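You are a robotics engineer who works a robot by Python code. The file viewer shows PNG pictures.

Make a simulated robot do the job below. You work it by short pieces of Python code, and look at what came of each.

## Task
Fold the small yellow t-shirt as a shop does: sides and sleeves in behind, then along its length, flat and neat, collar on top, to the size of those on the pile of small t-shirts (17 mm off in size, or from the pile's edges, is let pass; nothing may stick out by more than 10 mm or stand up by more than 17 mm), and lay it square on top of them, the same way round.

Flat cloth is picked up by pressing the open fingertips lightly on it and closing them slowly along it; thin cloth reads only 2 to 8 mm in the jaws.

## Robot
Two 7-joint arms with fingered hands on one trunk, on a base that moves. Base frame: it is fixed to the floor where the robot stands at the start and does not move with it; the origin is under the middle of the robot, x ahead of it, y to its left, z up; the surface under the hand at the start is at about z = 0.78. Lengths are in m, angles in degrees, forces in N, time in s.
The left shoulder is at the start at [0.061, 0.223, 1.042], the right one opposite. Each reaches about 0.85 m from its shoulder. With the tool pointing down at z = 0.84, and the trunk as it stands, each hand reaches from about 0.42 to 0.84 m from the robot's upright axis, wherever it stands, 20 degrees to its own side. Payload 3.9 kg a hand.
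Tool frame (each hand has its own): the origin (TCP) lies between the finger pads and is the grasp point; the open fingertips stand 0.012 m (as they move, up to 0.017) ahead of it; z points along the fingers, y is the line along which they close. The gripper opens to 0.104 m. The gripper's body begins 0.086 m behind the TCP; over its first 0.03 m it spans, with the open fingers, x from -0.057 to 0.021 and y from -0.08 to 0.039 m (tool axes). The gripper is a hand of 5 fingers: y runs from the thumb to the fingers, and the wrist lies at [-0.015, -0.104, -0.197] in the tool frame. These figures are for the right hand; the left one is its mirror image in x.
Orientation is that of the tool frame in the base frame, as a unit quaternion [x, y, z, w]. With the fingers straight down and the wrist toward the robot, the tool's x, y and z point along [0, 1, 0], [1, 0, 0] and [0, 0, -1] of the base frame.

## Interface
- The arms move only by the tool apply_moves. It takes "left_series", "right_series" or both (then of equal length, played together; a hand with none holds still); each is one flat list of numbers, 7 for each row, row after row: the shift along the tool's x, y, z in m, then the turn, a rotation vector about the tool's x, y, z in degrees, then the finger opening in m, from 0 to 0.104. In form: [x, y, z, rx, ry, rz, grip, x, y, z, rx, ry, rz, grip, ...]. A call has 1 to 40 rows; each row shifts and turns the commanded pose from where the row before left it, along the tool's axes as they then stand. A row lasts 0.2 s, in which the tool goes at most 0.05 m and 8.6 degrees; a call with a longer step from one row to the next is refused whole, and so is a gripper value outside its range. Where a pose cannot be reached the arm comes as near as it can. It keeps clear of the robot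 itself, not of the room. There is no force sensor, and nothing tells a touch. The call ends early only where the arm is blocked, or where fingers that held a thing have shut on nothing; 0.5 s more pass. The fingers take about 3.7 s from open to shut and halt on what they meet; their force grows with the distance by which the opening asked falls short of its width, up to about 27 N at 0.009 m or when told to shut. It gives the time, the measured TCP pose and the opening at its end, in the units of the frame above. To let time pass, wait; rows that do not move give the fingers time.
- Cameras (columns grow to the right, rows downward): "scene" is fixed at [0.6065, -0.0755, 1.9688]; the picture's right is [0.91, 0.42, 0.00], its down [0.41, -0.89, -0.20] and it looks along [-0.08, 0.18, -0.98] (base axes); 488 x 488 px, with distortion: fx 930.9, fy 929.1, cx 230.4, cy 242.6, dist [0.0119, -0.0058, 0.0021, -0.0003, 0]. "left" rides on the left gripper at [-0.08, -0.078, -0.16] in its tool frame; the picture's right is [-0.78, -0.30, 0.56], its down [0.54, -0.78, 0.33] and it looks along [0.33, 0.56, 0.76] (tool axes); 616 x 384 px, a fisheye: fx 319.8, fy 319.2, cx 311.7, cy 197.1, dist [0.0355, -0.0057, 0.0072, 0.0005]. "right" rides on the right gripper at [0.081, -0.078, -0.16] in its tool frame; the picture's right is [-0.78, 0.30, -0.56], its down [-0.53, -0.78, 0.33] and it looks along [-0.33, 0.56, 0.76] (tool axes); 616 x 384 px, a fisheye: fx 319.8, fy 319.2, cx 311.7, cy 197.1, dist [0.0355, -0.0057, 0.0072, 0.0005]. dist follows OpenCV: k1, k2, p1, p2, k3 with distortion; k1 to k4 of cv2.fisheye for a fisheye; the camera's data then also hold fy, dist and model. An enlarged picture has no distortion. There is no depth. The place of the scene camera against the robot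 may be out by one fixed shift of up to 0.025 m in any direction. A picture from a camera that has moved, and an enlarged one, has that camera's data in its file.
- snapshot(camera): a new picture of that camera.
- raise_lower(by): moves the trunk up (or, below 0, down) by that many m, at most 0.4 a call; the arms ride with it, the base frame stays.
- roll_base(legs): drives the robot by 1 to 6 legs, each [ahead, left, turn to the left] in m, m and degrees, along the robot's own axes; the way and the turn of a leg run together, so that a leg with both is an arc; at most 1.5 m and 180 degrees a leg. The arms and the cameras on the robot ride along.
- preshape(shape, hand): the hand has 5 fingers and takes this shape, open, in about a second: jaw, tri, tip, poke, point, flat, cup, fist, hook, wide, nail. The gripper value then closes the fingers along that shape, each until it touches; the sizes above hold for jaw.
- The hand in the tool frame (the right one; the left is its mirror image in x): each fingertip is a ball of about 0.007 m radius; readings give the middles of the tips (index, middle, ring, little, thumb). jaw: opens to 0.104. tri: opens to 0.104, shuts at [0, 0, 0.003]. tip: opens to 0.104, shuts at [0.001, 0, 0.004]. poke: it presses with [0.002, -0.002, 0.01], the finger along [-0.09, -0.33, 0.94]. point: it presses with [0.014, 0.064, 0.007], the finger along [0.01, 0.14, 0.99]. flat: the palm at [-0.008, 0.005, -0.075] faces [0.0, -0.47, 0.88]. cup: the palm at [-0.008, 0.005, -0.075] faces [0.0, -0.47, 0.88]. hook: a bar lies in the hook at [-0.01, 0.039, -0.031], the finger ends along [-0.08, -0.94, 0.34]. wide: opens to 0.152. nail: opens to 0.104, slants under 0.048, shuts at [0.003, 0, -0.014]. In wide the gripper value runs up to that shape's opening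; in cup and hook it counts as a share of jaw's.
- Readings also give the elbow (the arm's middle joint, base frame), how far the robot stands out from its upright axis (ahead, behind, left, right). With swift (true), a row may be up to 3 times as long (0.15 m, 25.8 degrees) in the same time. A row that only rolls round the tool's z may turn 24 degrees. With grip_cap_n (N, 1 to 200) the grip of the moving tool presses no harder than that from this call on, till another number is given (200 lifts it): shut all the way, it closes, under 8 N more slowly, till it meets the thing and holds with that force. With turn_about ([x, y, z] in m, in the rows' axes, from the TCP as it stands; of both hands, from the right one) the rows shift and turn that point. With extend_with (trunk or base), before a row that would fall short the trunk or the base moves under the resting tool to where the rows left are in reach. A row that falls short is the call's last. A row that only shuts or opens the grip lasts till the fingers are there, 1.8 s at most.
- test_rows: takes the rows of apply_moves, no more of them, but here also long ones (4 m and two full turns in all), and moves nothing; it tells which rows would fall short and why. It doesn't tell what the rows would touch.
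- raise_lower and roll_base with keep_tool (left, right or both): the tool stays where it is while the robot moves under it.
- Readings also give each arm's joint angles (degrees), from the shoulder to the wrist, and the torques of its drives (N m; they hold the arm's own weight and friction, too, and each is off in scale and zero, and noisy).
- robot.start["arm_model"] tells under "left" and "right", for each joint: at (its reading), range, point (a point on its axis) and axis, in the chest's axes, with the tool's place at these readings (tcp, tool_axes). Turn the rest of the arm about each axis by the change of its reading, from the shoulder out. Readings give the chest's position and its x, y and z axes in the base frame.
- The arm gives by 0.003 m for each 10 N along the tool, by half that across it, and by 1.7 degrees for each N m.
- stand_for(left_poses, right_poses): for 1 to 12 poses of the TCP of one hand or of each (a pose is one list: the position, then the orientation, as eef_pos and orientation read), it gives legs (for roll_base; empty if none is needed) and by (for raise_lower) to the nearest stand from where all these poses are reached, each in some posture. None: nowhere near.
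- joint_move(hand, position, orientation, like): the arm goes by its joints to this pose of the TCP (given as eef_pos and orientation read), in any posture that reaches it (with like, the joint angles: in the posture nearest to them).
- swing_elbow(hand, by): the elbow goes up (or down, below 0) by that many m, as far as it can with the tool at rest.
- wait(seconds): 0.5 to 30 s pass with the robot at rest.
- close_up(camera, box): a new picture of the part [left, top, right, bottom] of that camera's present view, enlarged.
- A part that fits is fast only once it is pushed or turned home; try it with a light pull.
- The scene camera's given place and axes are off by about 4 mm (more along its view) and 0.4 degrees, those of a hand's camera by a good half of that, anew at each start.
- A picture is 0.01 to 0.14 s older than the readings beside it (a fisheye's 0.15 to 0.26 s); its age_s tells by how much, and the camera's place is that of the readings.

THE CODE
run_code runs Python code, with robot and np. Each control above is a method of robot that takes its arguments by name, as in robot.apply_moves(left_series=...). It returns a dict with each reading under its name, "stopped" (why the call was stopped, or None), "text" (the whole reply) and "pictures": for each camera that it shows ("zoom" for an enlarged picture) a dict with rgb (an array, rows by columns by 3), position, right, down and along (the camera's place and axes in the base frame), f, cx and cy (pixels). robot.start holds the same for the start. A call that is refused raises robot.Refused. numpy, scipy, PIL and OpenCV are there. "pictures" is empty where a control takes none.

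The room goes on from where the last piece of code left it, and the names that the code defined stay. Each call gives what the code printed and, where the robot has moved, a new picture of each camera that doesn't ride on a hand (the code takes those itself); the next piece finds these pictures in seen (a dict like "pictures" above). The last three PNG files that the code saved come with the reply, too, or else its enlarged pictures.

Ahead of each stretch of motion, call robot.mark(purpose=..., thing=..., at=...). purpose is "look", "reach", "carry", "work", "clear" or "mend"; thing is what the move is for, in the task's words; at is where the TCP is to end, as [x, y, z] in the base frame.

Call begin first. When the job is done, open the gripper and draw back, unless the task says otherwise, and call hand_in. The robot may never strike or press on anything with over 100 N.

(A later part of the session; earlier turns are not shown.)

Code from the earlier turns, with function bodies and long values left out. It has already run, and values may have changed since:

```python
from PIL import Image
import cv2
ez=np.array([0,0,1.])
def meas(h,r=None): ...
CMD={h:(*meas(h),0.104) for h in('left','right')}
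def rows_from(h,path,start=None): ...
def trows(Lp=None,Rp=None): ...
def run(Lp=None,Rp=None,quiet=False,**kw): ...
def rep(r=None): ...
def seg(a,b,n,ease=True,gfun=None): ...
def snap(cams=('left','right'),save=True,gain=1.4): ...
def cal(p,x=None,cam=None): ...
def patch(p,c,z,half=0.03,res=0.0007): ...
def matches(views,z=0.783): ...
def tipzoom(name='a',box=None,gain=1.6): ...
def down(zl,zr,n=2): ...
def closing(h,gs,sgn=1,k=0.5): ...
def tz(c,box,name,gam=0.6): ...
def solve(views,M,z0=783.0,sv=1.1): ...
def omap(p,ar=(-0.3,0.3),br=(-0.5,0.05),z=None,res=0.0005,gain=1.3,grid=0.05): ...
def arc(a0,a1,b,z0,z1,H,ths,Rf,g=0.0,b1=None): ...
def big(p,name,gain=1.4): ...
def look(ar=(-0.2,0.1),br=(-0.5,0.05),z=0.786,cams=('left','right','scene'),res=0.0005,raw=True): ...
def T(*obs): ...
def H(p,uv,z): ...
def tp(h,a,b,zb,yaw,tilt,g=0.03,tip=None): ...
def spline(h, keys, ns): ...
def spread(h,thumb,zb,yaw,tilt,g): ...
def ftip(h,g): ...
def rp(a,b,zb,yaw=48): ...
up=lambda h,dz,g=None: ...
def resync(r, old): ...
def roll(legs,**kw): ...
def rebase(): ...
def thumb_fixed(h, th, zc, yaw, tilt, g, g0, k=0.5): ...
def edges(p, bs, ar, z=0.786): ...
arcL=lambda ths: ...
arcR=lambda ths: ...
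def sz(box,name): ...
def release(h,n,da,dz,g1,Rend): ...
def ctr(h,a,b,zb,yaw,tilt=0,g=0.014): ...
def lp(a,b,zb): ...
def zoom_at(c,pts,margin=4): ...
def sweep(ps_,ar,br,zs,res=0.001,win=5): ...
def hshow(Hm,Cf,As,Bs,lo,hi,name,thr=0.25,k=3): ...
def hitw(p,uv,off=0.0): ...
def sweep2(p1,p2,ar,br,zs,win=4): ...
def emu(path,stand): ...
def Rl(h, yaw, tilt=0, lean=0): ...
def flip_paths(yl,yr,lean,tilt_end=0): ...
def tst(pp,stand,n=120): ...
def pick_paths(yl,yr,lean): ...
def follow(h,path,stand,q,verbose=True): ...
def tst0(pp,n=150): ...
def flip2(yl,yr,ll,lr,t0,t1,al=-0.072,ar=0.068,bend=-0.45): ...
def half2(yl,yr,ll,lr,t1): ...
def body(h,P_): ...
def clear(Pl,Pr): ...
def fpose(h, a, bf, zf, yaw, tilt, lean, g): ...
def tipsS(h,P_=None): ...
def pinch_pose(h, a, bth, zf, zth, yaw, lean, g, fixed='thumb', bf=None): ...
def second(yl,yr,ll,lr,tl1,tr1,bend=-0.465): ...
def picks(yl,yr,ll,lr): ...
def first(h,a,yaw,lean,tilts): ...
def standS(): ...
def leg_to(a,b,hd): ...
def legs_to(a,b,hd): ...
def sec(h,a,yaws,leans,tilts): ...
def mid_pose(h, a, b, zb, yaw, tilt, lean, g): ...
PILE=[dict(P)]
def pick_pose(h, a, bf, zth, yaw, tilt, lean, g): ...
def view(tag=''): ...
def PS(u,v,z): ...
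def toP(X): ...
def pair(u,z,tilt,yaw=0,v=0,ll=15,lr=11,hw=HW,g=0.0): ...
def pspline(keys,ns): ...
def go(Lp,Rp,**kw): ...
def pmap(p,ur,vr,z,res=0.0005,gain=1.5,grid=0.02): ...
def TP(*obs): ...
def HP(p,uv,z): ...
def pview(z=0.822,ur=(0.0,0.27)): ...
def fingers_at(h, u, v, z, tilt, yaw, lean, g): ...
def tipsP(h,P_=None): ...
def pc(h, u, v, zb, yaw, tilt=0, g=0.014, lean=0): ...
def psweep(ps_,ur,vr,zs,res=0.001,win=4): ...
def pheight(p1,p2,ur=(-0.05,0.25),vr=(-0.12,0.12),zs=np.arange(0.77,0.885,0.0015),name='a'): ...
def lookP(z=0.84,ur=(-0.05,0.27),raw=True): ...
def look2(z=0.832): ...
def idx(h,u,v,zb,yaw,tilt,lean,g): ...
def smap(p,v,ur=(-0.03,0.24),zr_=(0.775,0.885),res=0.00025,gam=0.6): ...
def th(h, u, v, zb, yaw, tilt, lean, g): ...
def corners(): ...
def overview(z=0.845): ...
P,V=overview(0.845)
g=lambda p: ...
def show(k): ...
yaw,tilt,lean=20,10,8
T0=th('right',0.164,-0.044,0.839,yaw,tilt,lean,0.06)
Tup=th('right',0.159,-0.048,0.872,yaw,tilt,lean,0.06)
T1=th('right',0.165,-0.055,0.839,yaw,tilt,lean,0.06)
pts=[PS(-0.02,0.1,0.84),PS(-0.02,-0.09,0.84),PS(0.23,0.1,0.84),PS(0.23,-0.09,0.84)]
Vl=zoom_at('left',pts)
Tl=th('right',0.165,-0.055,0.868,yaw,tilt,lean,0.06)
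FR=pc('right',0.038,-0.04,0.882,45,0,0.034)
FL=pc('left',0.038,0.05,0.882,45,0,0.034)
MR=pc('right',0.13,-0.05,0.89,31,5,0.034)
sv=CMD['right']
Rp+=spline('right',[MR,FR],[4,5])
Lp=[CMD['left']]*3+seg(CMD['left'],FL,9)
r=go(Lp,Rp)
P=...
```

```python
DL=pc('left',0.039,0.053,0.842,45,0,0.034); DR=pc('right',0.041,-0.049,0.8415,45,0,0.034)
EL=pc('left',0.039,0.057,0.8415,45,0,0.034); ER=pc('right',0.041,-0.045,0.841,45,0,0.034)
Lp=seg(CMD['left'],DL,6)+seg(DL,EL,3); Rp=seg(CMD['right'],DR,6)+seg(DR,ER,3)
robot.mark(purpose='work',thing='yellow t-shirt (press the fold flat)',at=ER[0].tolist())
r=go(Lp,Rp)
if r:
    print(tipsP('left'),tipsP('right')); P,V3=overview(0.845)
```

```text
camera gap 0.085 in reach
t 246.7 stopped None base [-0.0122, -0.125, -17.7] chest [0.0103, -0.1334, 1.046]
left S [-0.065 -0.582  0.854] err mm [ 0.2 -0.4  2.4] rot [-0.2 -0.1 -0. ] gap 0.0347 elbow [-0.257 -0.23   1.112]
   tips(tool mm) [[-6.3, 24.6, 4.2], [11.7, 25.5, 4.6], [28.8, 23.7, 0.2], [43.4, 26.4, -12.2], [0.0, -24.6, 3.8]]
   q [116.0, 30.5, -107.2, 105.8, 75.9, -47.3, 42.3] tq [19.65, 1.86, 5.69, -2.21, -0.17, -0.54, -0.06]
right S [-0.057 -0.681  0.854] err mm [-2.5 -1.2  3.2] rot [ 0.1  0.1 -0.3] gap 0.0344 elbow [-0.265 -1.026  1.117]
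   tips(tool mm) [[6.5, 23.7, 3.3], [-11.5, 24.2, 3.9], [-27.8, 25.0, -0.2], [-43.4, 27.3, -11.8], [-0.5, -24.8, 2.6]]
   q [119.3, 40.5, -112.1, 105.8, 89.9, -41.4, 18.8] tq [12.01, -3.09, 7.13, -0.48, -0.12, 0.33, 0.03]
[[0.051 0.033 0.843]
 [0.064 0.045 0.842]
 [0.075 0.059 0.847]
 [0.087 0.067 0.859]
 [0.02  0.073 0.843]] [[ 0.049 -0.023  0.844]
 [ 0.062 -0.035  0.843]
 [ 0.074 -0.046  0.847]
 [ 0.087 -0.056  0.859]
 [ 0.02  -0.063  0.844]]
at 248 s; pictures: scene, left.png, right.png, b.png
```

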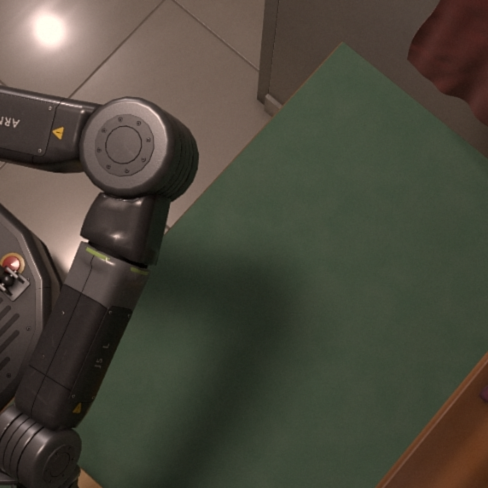

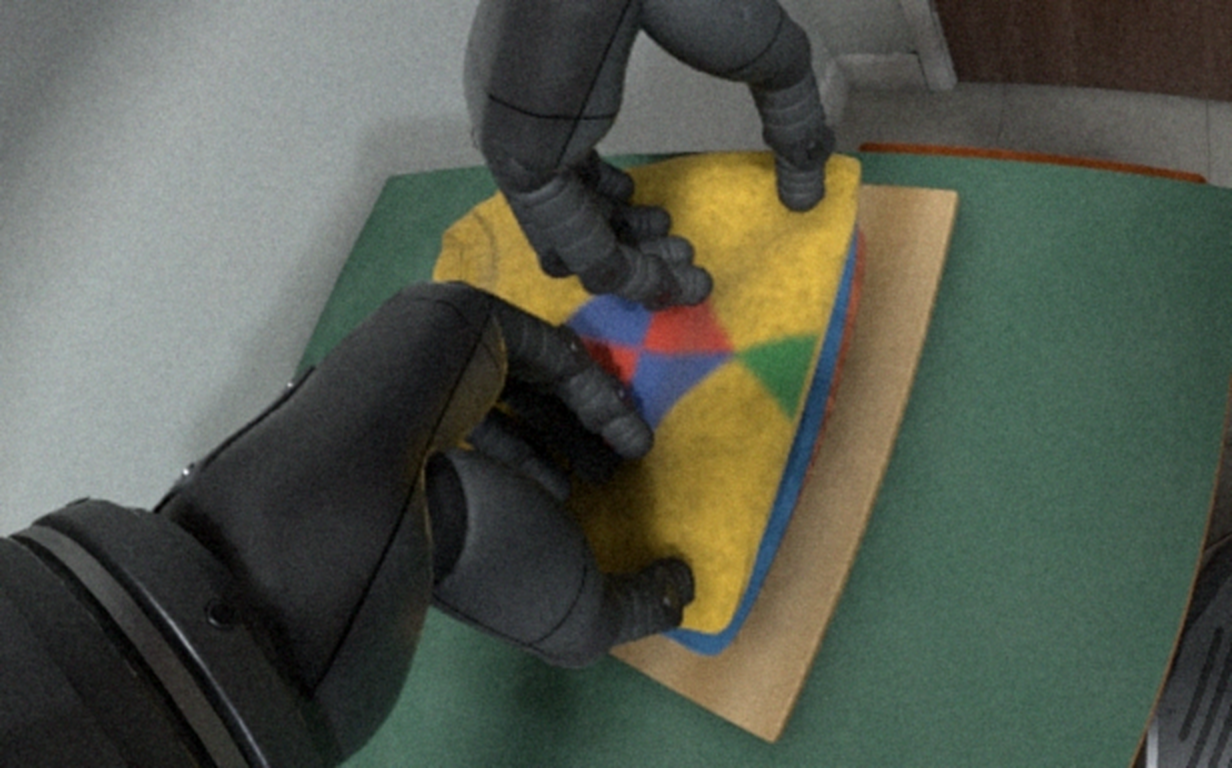

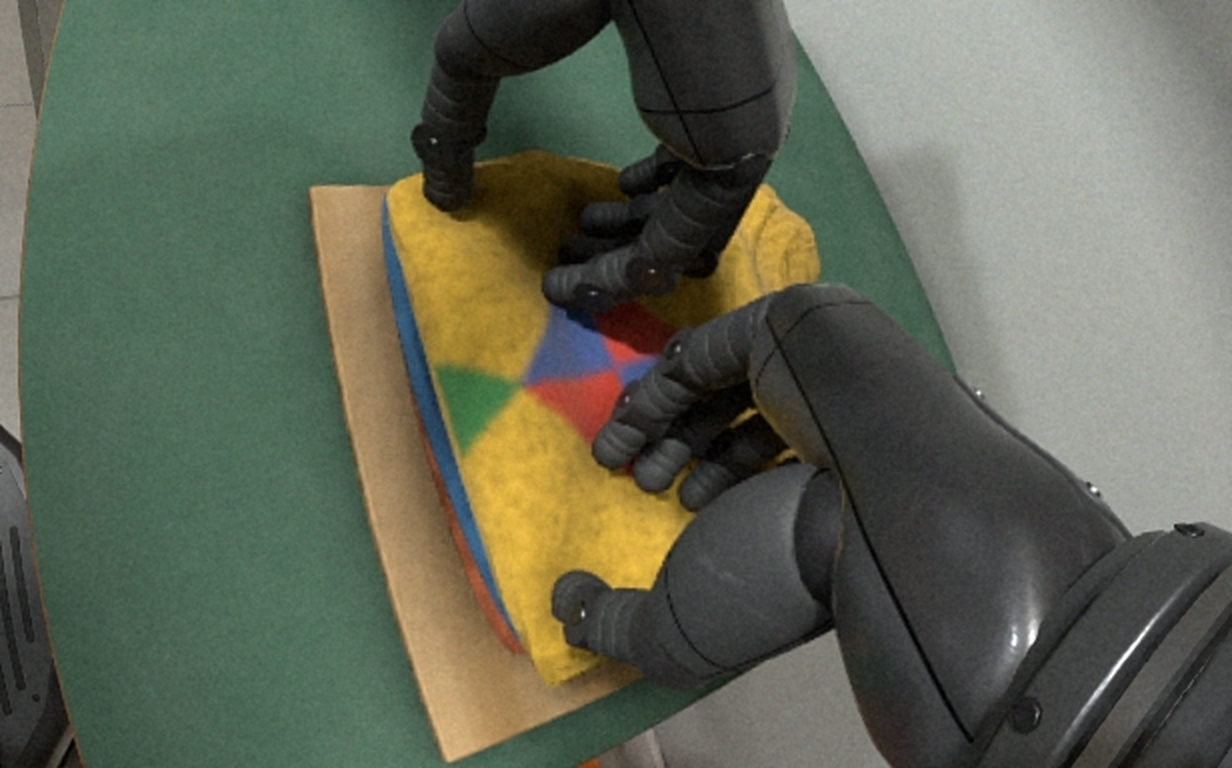

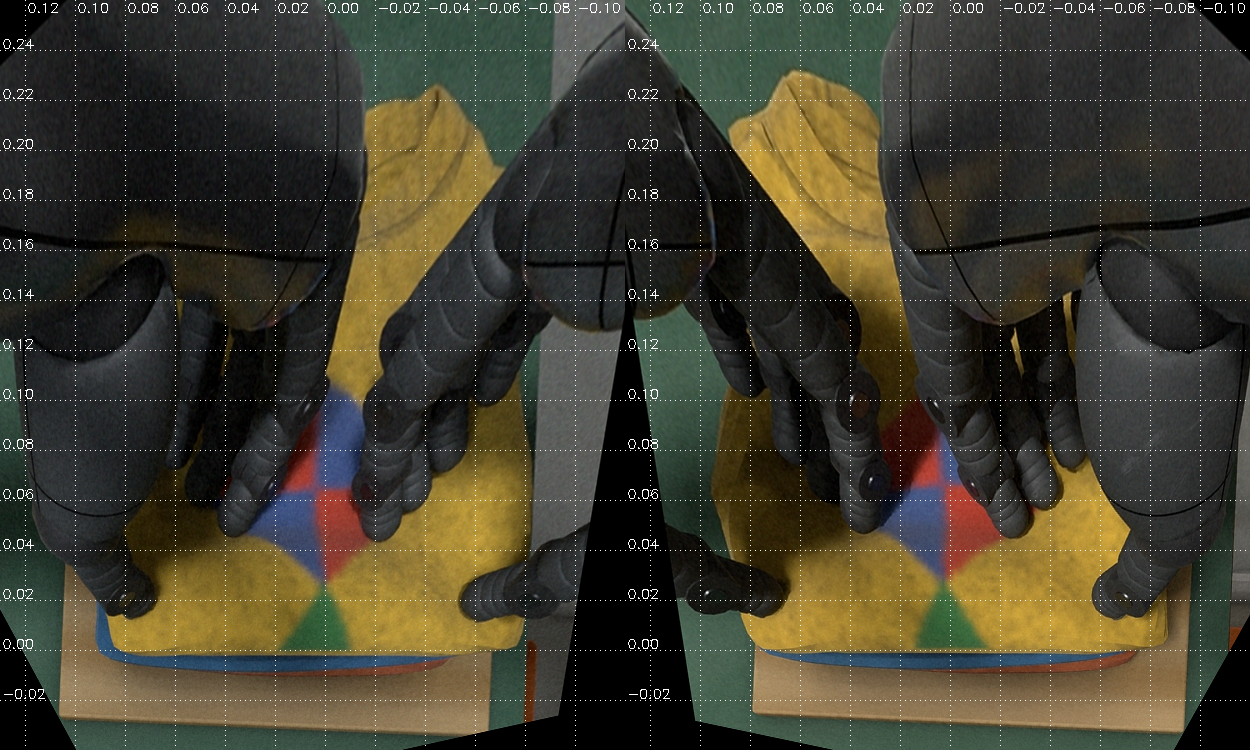

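```python
UL=pc('left',0.039,0.058,0.876,45,0,0.034); UR=pc('right',0.041,-0.046,0.876,45,0,0.034)
ZL=pc('left',0.065,0.165,0.955,38,0,0.104); ZR=pc('right',0.065,-0.15,0.955,38,0,0.104)
ML=pc('left',0.045,0.09,0.912,43,0,0.034); MR=pc('right',0.046,-0.077,0.912,43,0,0.034)
Lp=spline('left',[UL,ML,ZL],[4,3,7]); Rp=spline('right',[UR,MR,ZR],[4,3,7])
Lp=[(p,R,0.034 if i<6 else 0.104) for i,(p,R,g) in enumerate(Lp)]; Rp=[(p,R,0.034 if i<6 else 0.104) for i,(p,R,g) in enumerate(Rp)]
for a_,b_ in zip(Lp,Rp): print(toP(a_[0]).round(3),toP(b_[0]).round(3),a_[2])
robot.mark(purpose='clear',thing='yellow t-shirt',at=ZR[0].tolist())
r=go(Lp,Rp)
if r:
    P,V4=overview(0.848)
```

```text
[0.038 0.056 0.859] [ 0.04  -0.044  0.858] 0.034
[0.038 0.056 0.867] [ 0.04  -0.044  0.867] 0.034
[0.038 0.056 0.876] [ 0.04  -0.044  0.876] 0.034
[0.038 0.057 0.886] [ 0.04  -0.045  0.886] 0.034
[0.039 0.063 0.898] [ 0.04  -0.051  0.898] 0.034
[0.041 0.076 0.911] [ 0.042 -0.063  0.911] 0.034
[0.044 0.089 0.922] [ 0.045 -0.076  0.922] 0.104
[0.046 0.099 0.93 ] [ 0.047 -0.086  0.93 ] 0.104
[0.049 0.11  0.938] [ 0.05  -0.096  0.938] 0.104
[0.051 0.121 0.946] [ 0.053 -0.106  0.946] 0.104
[0.054 0.131 0.952] [ 0.055 -0.117  0.952] 0.104
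[0.057 0.142 0.958] [ 0.058 -0.127  0.958] 0.104
[0.06  0.153 0.962] [ 0.061 -0.138  0.962] 0.104
[0.064 0.163 0.965] [ 0.064 -0.148  0.965] 0.104
camera gap 0.096 in reach
t 251.2 stopped None base [-0.0122, -0.125, -17.7] chest [0.0105, -0.1331, 1.047]
left S [-0.049 -0.471  0.965] err mm [0.2 0.4 0.4] rot [ 0.1  0.  -0. ] gap 0.0972 elbow [-0.32  -0.165  1.146]
   tips(tool mm) [[-6.1, 54.5, 4.1], [11.2, 59.4, 3.7], [28.4, 60.5, 0.5], [42.0, 55.8, -17.9], [0.1, -59.3, 2.3]]
   q [126.6, 44.7, -102.2, 103.2, 93.9, -58.3, 26.3] tq [20.84, -1.65, 8.56, -3.3, -0.23, 0.95, 0.1]
right S [-0.022 -0.783  0.966] err mm [-1.5 -0.7  1.2] rot [ 0.1  0.4 -0.7] gap 0.1036 elbow [-0.312 -1.069  1.137]
   tips(tool mm) [[5.6, 59.8, 2.6], [-9.9, 59.1, 4.1], [-27.7, 60.0, 0.8], [-43.1, 57.3, -19.5], [-1.0, -60.2, 2.2]]
   q [127.2, 50.6, -104.9, 96.2, 106.0, -57.4, 2.4] tq [13.1, -4.15, 8.7, -0.95, 0.1, 0.65, 0.04]
at 253 s; pictures: scene, left.png, right.png, b.png
```

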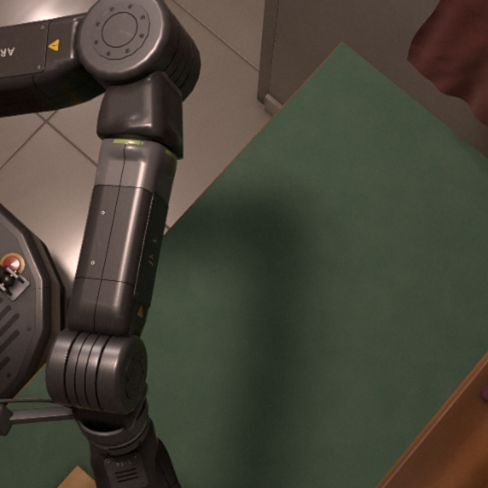

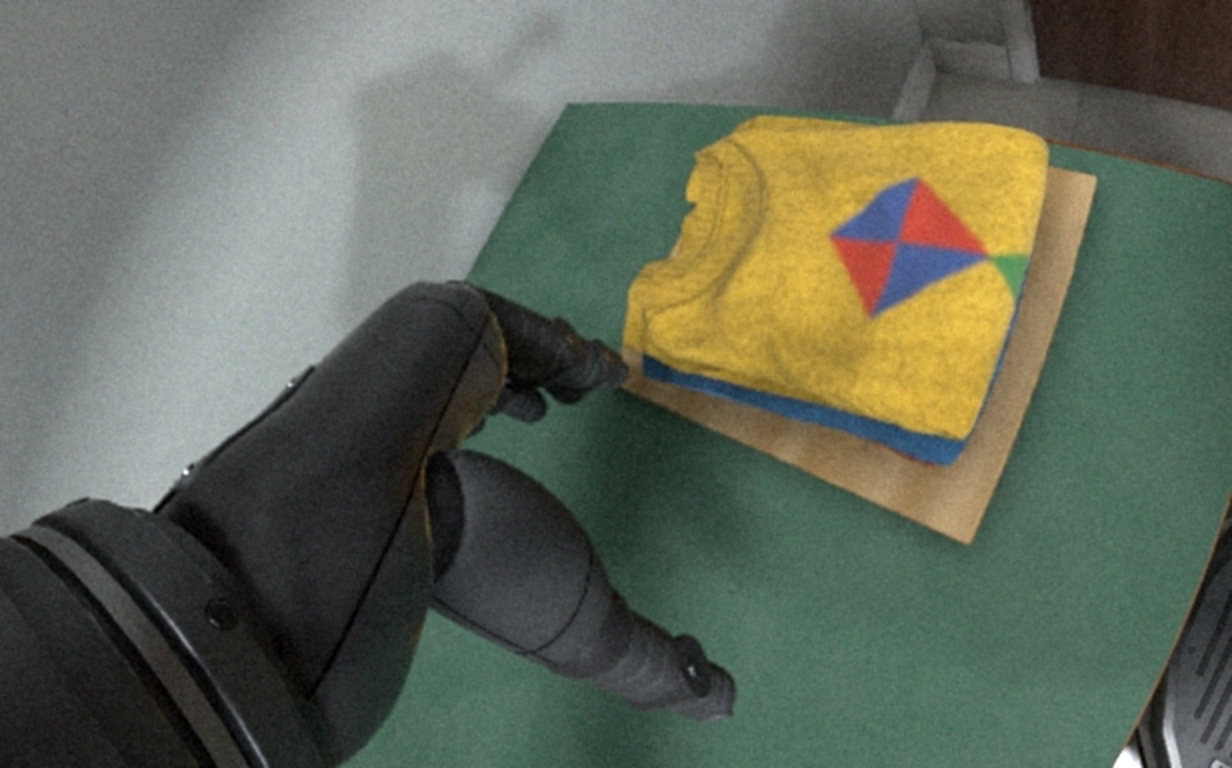

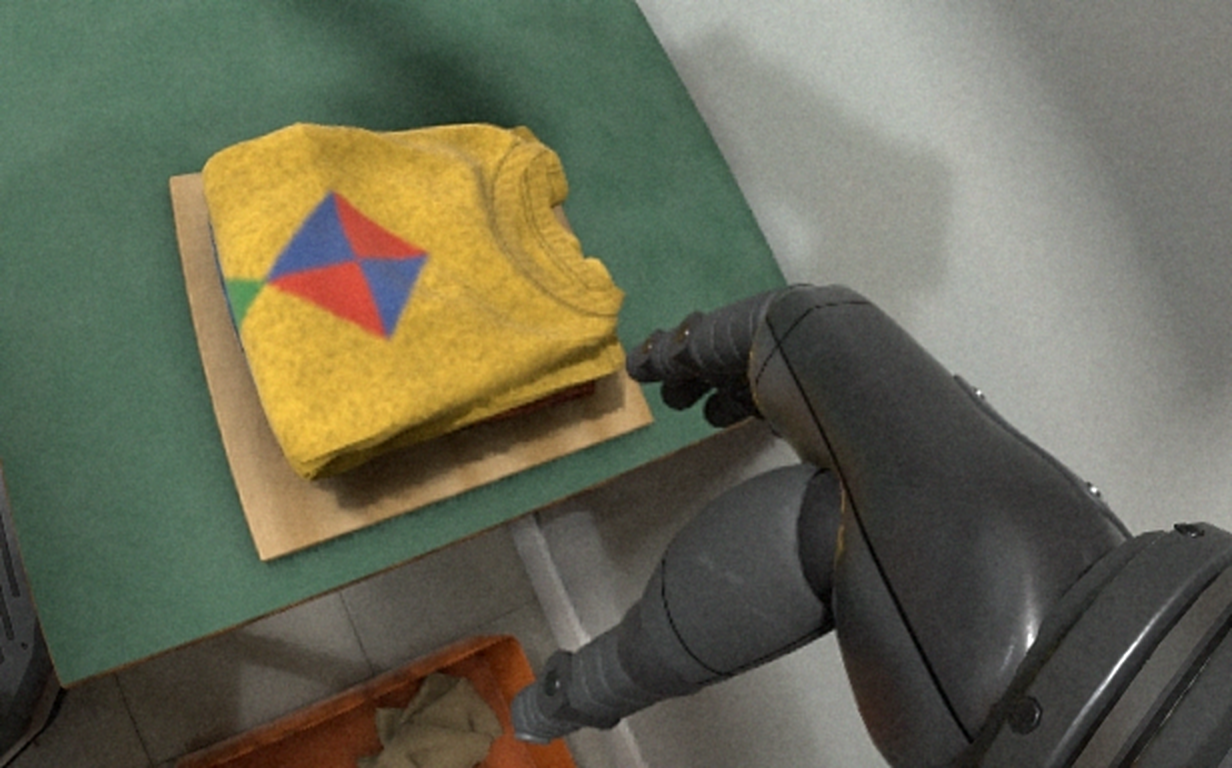

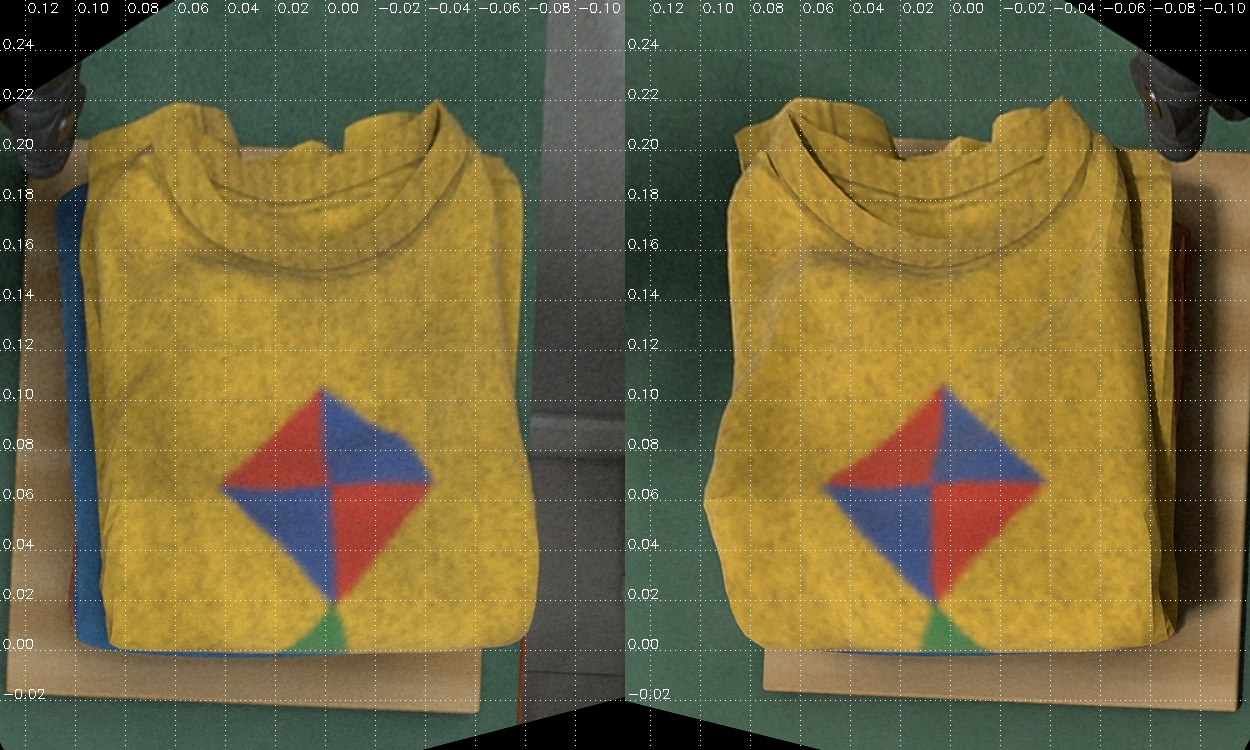

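```python
o=pheight(V4[0],V4[1],(-0.02,0.24),(-0.11,0.12),np.arange(0.80,0.885,0.001))
Hm,Cf,As,Bs=o
A_,B_=np.meshgrid(As,Bs,indexing='ij')
m=(Cf>0.45)&(A_>0.012)&(A_<0.15)&(B_>-0.07)&(B_<0.075)
print(np.percentile(Hm[m],[5,25,50,75,90,95,98]))
g=lambda p:(255*(p['rgb']/255.)**0.75*1.15).clip(0,255).astype(np.uint8)
Image.fromarray(np.hstack([g(V4[0]),g(V4[1])])).save('b.png')
```

```text
shift (np.float32(0.5764009), np.float64(-0.001))
[0.849 0.852 0.855 0.858 0.859 0.86  0.861]
at 253 s; pictures: a.png, b.png
```

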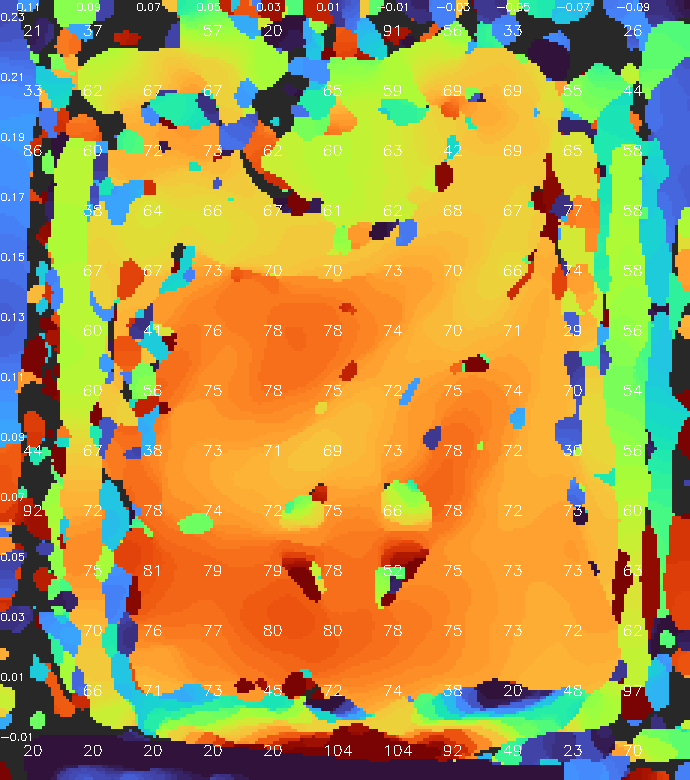

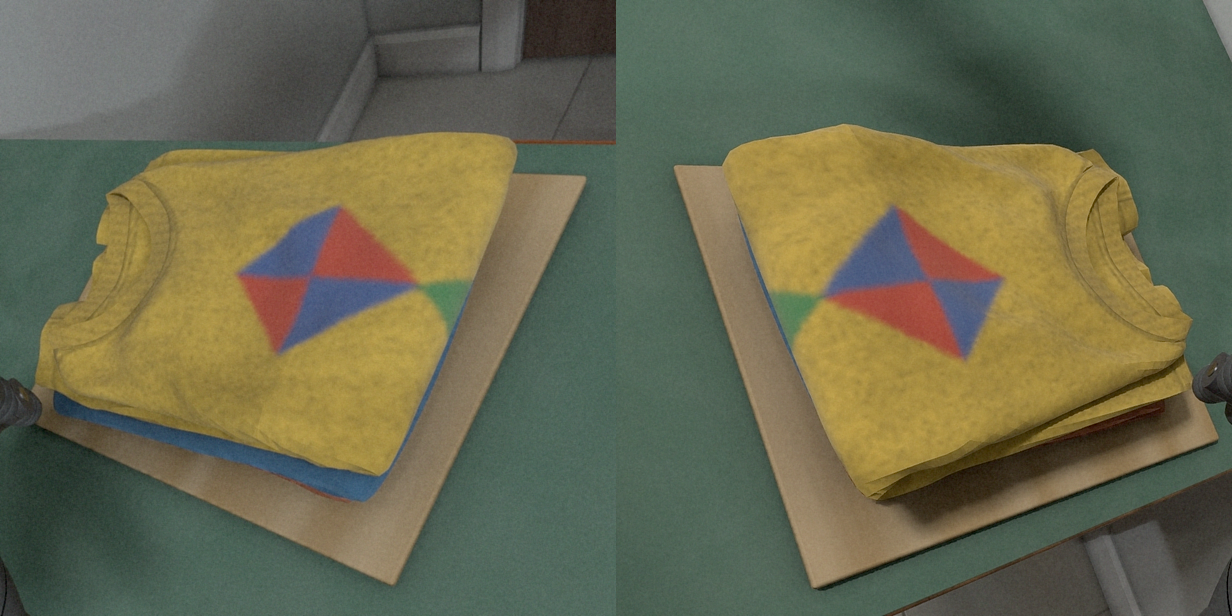

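```python
pts=[PS(0.0,0.11,0.85),PS(0.0,0.04,0.85),PS(0.12,0.11,0.85),PS(0.12,0.04,0.85)]
Z1=[zoom_at(c,pts) for c in('left','right')]
Image.fromarray(np.hstack([g(Z1[0]),g(Z1[1])])).save('b.png')
print([toP(np.array(z['position'])).round(4) for z in Z1])
c1,c2=np.array(Z1[0]['position']),np.array(Z1[1]['position']); e=c2-c1; e[2]=0; e/=np.linalg.norm(e); n=np.cross(ez,e)
q=dict(Z1[1]); q['position']=c2-0.001*n
o2=psweep([Z1[0],q],(0.0,0.12),(0.03,0.11),np.arange(0.835,0.88,0.0005),res=0.0005,win=5)
H2,C2,A2,B2=o2
im=cv2.applyColorMap((np.clip((H2-0.835)/0.04,0,1)*255).astype(np.uint8),cv2.COLORMAP_TURBO)[...,::-1].copy(); im[C2<0.3]=40
im=cv2.resize(im,None,fx=4,fy=4,interpolation=cv2.INTER_NEAREST)
for i in range(10,len(A2),20):
    for j in range(0,len(B2),10):
        if C2[i,j]>0.3: cv2.putText(im,'%d'%round(H2[i,j]*1000-780),(j*4-8,i*4+5),0,0.45,(255,255,255),1)
    cv2.putText(im,'%.3f'%A2[i],(0,i*4-15),0,0.4,(255,255,255),1)
for j in range(20,len(B2),20): cv2.putText(im,'%.2f'%B2[j],(j*4-14,10),0,0.4,(255,255,255),1)
Image.fromarray(im).save('a.png')
Image.fromarray(np.hstack([pmap(z_,(0.0,0.12),(0.04,0.11),0.86,res=0.00015,grid=0.01) for z_ in Z1])).save('c.png')
```

```text
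[array([-0.047,  0.149,  1.125]), array([-0.049, -0.136,  1.125])]
at 256 s; pictures: b.png, a.png, c.png
```

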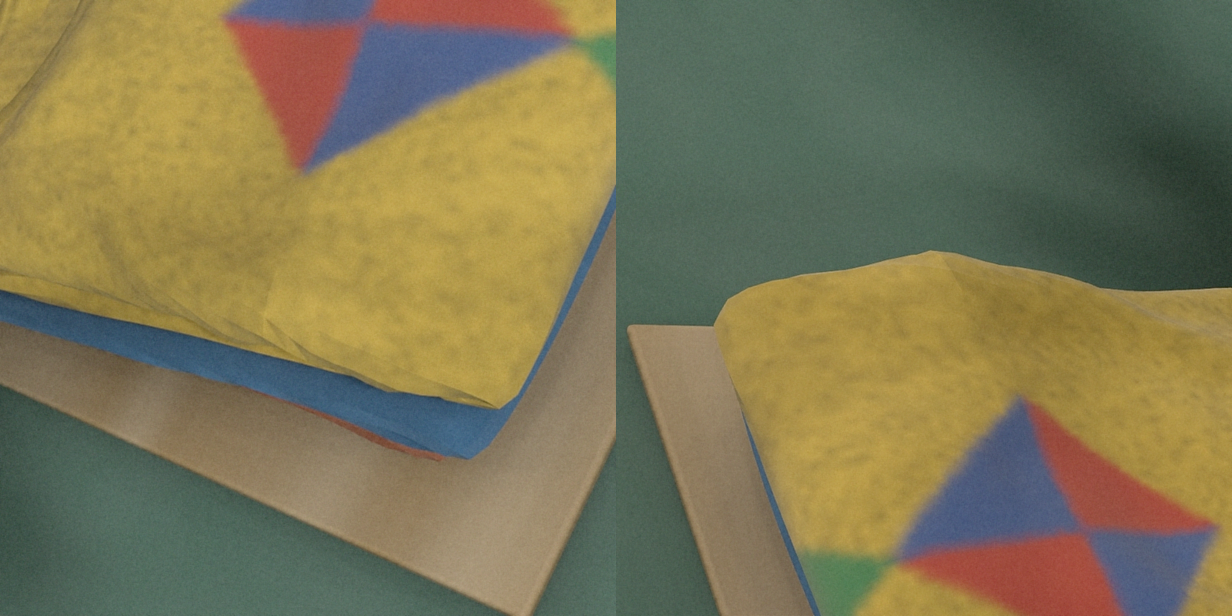

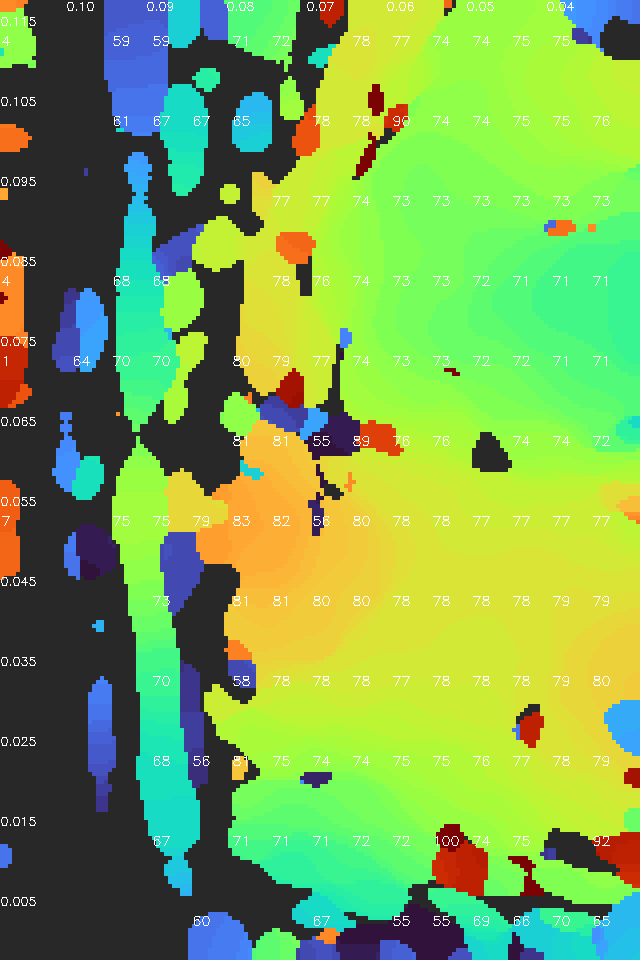

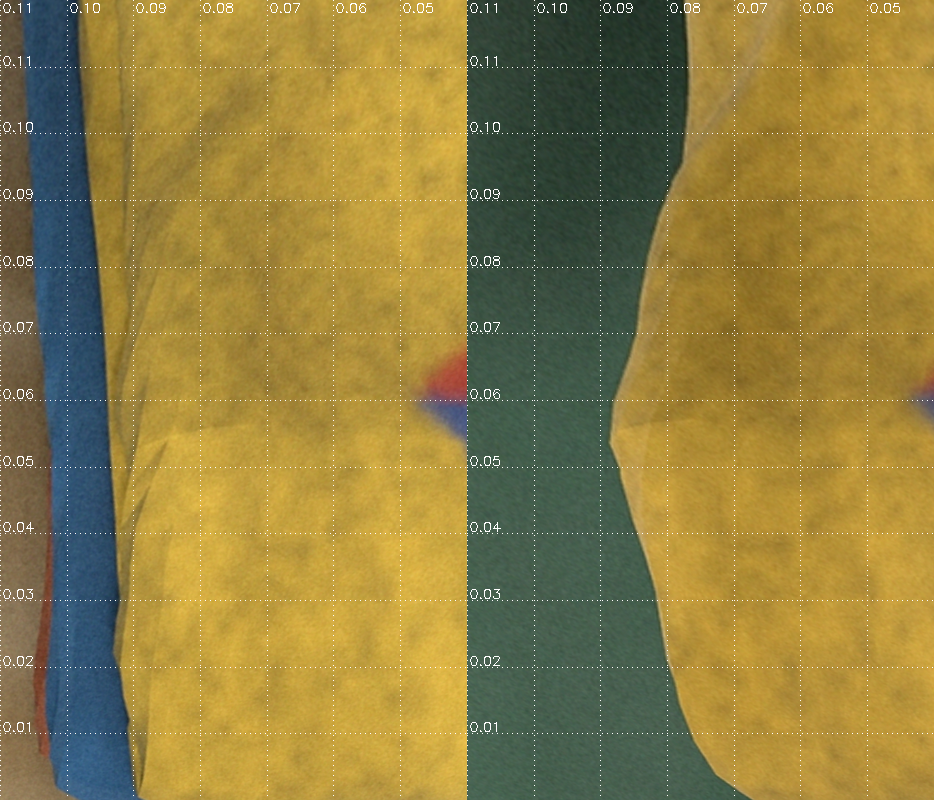

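```python
A0=th('left',0.052,0.077,0.8415,36,3,0,0.076); Aup=th('left',0.052,0.081,0.885,36,3,0,0.076)
A1=(A0[0],A0[1],0.082)
print(tipsP('left',A0))
Lp=spline('left',[Aup,A0],[7,6])+[A1,A1]
print([clear(p,CMD['right']) for p in Lp][-1])
rr=robot.test_rows(left_series=rows_from('left',Lp)); print(rr['text'][:100])
if 'every row is in reach' in rr['text']:
    robot.mark(purpose='work',thing='yellow t-shirt (pat the bump flat)',at=A0[0].tolist())
    r=run(Lp,None); print(tipsP('left'))
    P=snap(('left','right'),save=False); big(P['left'],'left',1.5)
    Vr=zoom_at('right',[PS(-0.02,0.1,0.84),PS(-0.02,-0.09,0.84),PS(0.23,0.1,0.84),PS(0.23,-0.09,0.84)])
    Image.fromarray(np.hstack([g(V4[1]),g(Vr)])).save('b.png')
```

```text
[[0.122 0.019 0.845]
 [0.132 0.033 0.845]
 [0.142 0.045 0.849]
 [0.152 0.057 0.861]
 [0.052 0.077 0.842]]
(np.float64(0.158), (0, 0), np.float64(0.206))
every row is in reach
left fingertips at the last pose, as now bent (base frame): [[0.571, -0.332, 0
t 260.9 stopped None base [-0.0122, -0.125, -17.7] chest [0.0104, -0.1336, 1.047]
left S [-0.014 -0.581  0.853] err mm [0.3 0.8 0.4] rot [ 0.1  0.2 -0.1] gap 0.0801 elbow [-0.247 -0.248  1.109]
   tips(tool mm) [[-6.0, 47.2, 4.3], [10.9, 48.7, 4.5], [27.6, 48.1, -0.3], [42.3, 48.8, -14.5], [0.4, -49.2, 2.9]]
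   q [114.7, 26.9, -107.9, 97.7, 71.0, -47.2, 49.8] tq [23.59, 0.93, 8.65, -2.23, -0.37, 0.63, -0.03]
right S [-0.023 -0.783  0.966] err mm [-1.8 -1.1  1.2] rot [ 0.1  0.4 -0.7] gap 0.1036 elbow [-0.312 -1.069  1.137]
   tips(tool mm) [[5.6, 59.8, 2.6], [-9.9, 59.1, 4.1], [-27.7, 60.0, 0.8], [-43.1, 57.3, -19.5], [-1.0, -60.2, 2.2]]
   q [127.3, 50.6, -105.0, 96.4, 106.0, -57.4, 2.5] tq [12.55, -4.8, 8.54, -1.53, 0.11, 0.77, 0.05]
[[0.124 0.018 0.844]
 [0.135 0.031 0.844]
 [0.144 0.045 0.849]
 [0.153 0.057 0.863]
 [0.05  0.08  0.841]]
at 261 s; pictures: scene, left.png, b.png
```

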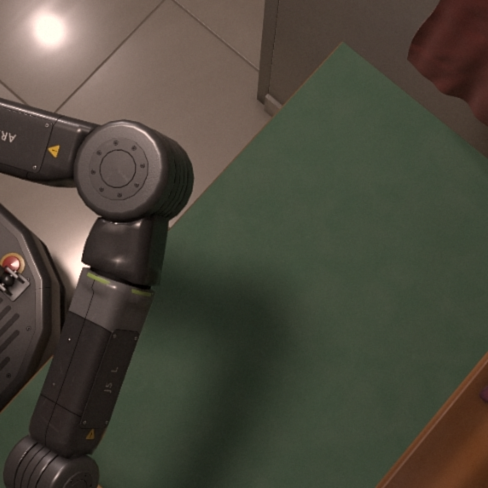

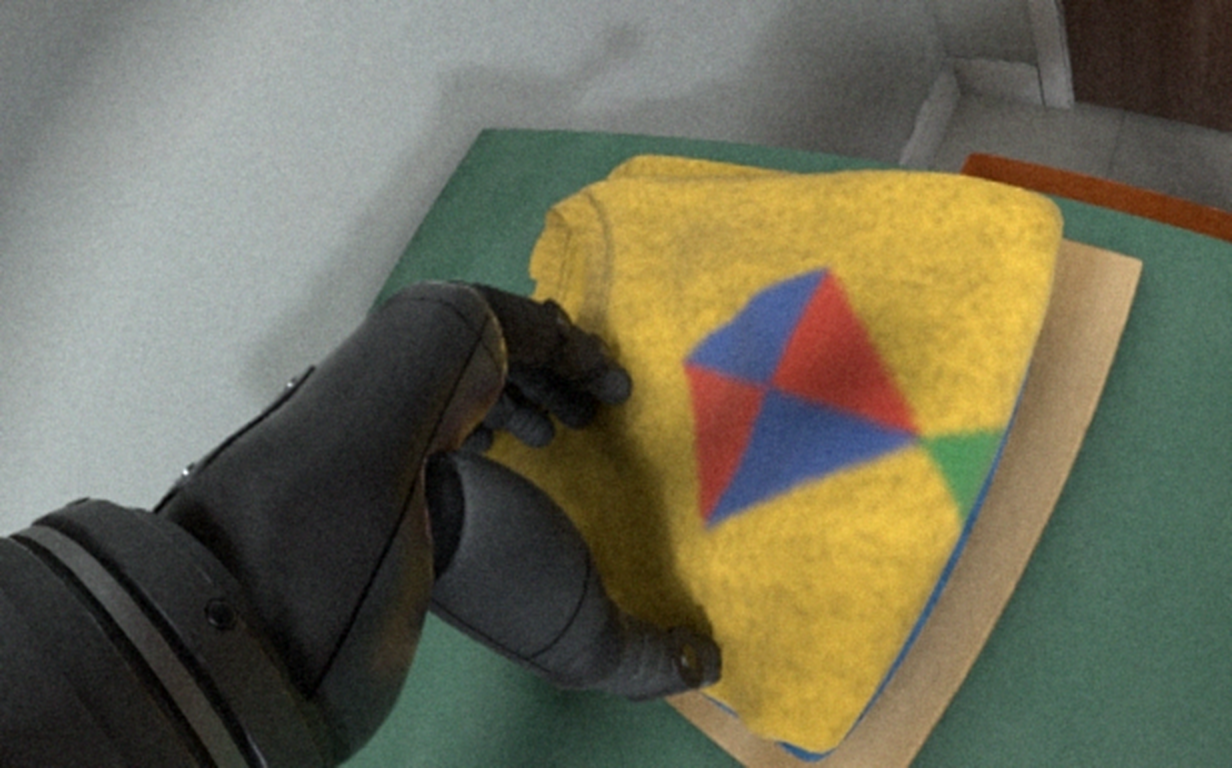

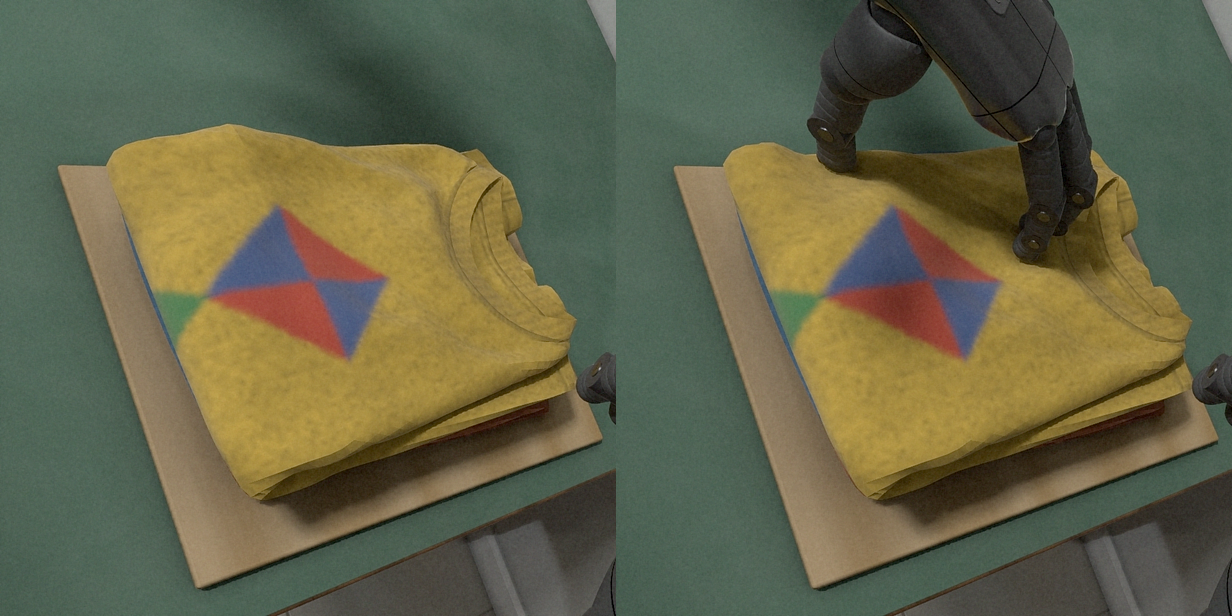

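```python
dn=lambda P_,dz:(P_[0]+dz*ez,P_[1],P_[2])
B0=th('left',0.027,0.02,0.842,38,1.5,0,0.082)
A2=dn(A1,-0.0025)
Lp=seg(A1,A2,2)
sv=CMD['left']; CMD['left']=A2
mid=((A1[0]+B0[0])/2+0.04*ez,B0[1],0.082)
Lp+=spline('left',[dn(A1,0.028),mid,dn(B0,0.028),B0],[4,2,2,5])+[B0]; CMD['left']=sv
for p in Lp: t=tipsP('left',p); print(t[4],t[0])
print([clear(p,CMD['right']) for p in Lp][-1])
rr=robot.test_rows(left_series=rows_from('left',Lp)); print(rr['text'][:100])
if 'every row is in reach' in rr['text']:
    robot.mark(purpose='work',thing='yellow t-shirt (pat the middle of the fold flat)',at=B0[0].tolist())
    r=run(Lp,None); print(tipsP('left'))
    P=snap(('left','right'),save=False); big(P['left'],'left',1.5)
    Vr=zoom_at('right',[PS(-0.02,0.1,0.84),PS(-0.02,-0.09,0.84),PS(0.23,0.1,0.84),PS(0.23,-0.09,0.84)])
    Image.fromarray(np.hstack([g(V4[1]),g(Vr)])).save('b.png')
```

```text
[0.05  0.079 0.84 ] [0.124 0.018 0.844]
[0.05  0.079 0.839] [0.124 0.018 0.843]
[0.05  0.079 0.848] [0.124 0.018 0.851]
[0.05  0.079 0.855] [0.124 0.018 0.859]
[0.05  0.079 0.863] [0.124 0.018 0.867]
[0.05  0.079 0.87 ] [0.124 0.018 0.873]
[0.046 0.068 0.878] [0.119 0.006 0.88 ]
[0.039 0.05  0.882] [ 0.111 -0.014  0.884]
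[0.031 0.031 0.878] [ 0.104 -0.032  0.879]
[0.027 0.02  0.87 ] [ 0.1   -0.044  0.872]
[0.027 0.02  0.864] [ 0.1   -0.044  0.866]
[0.027 0.02  0.859] [ 0.1   -0.044  0.86 ]
[0.027 0.02  0.853] [ 0.1   -0.044  0.854]
[0.027 0.02  0.848] [ 0.1   -0.044  0.849]
[0.027 0.02  0.842] [ 0.1   -0.044  0.844]
[0.027 0.02  0.842] [ 0.1   -0.044  0.844]
(np.float64(0.107), (6, 6), np.float64(0.159))
every row is in reach
left fingertips at the last pose, as now bent (base frame): [[0.527, -0.38, 0.
t 264.4 stopped None base [-0.0122, -0.125, -17.7] chest [0.01, -0.1338, 1.0476]
left S [-0.032 -0.644  0.853] err mm [ 0.2 -0.2  0.7] rot [ 0.3  0.1 -0.4] gap 0.0809 elbow [-0.23  -0.298  1.117]
   tips(tool mm) [[-6.0, 47.4, 4.0], [10.9, 48.7, 4.5], [27.6, 48.1, -0.3], [42.3, 48.8, -14.5], [0.4, -49.2, 2.9]]
   q [115.1, 17.6, -107.5, 94.9, 72.0, -49.2, 54.2] tq [22.19, 1.46, 7.68, -2.27, -0.41, 0.51, 0.05]
right S [-0.023 -0.783  0.966] err mm [-2.1 -1.1  1.4] rot [ 0.1  0.4 -0.7] gap 0.1036 elbow [-0.312 -1.069  1.137]
   tips(tool mm) [[5.6, 59.8, 2.6], [-9.9, 59.1, 4.1], [-27.7, 60.0, 0.8], [-43.1, 57.3, -19.5], [-1.0, -60.2, 2.2]]
   q [127.2, 50.6, -105.0, 96.4, 105.9, -57.3, 2.6] tq [12.27, -4.4, 8.29, -1.11, 0.13, 0.72, -0.01]
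[[ 0.099 -0.044  0.843]
 [ 0.111 -0.031  0.842]
 [ 0.12  -0.018  0.847]
 [ 0.13  -0.006  0.861]
 [ 0.027  0.02   0.842]]
at 265 s; pictures: scene, left.png, b.png
```

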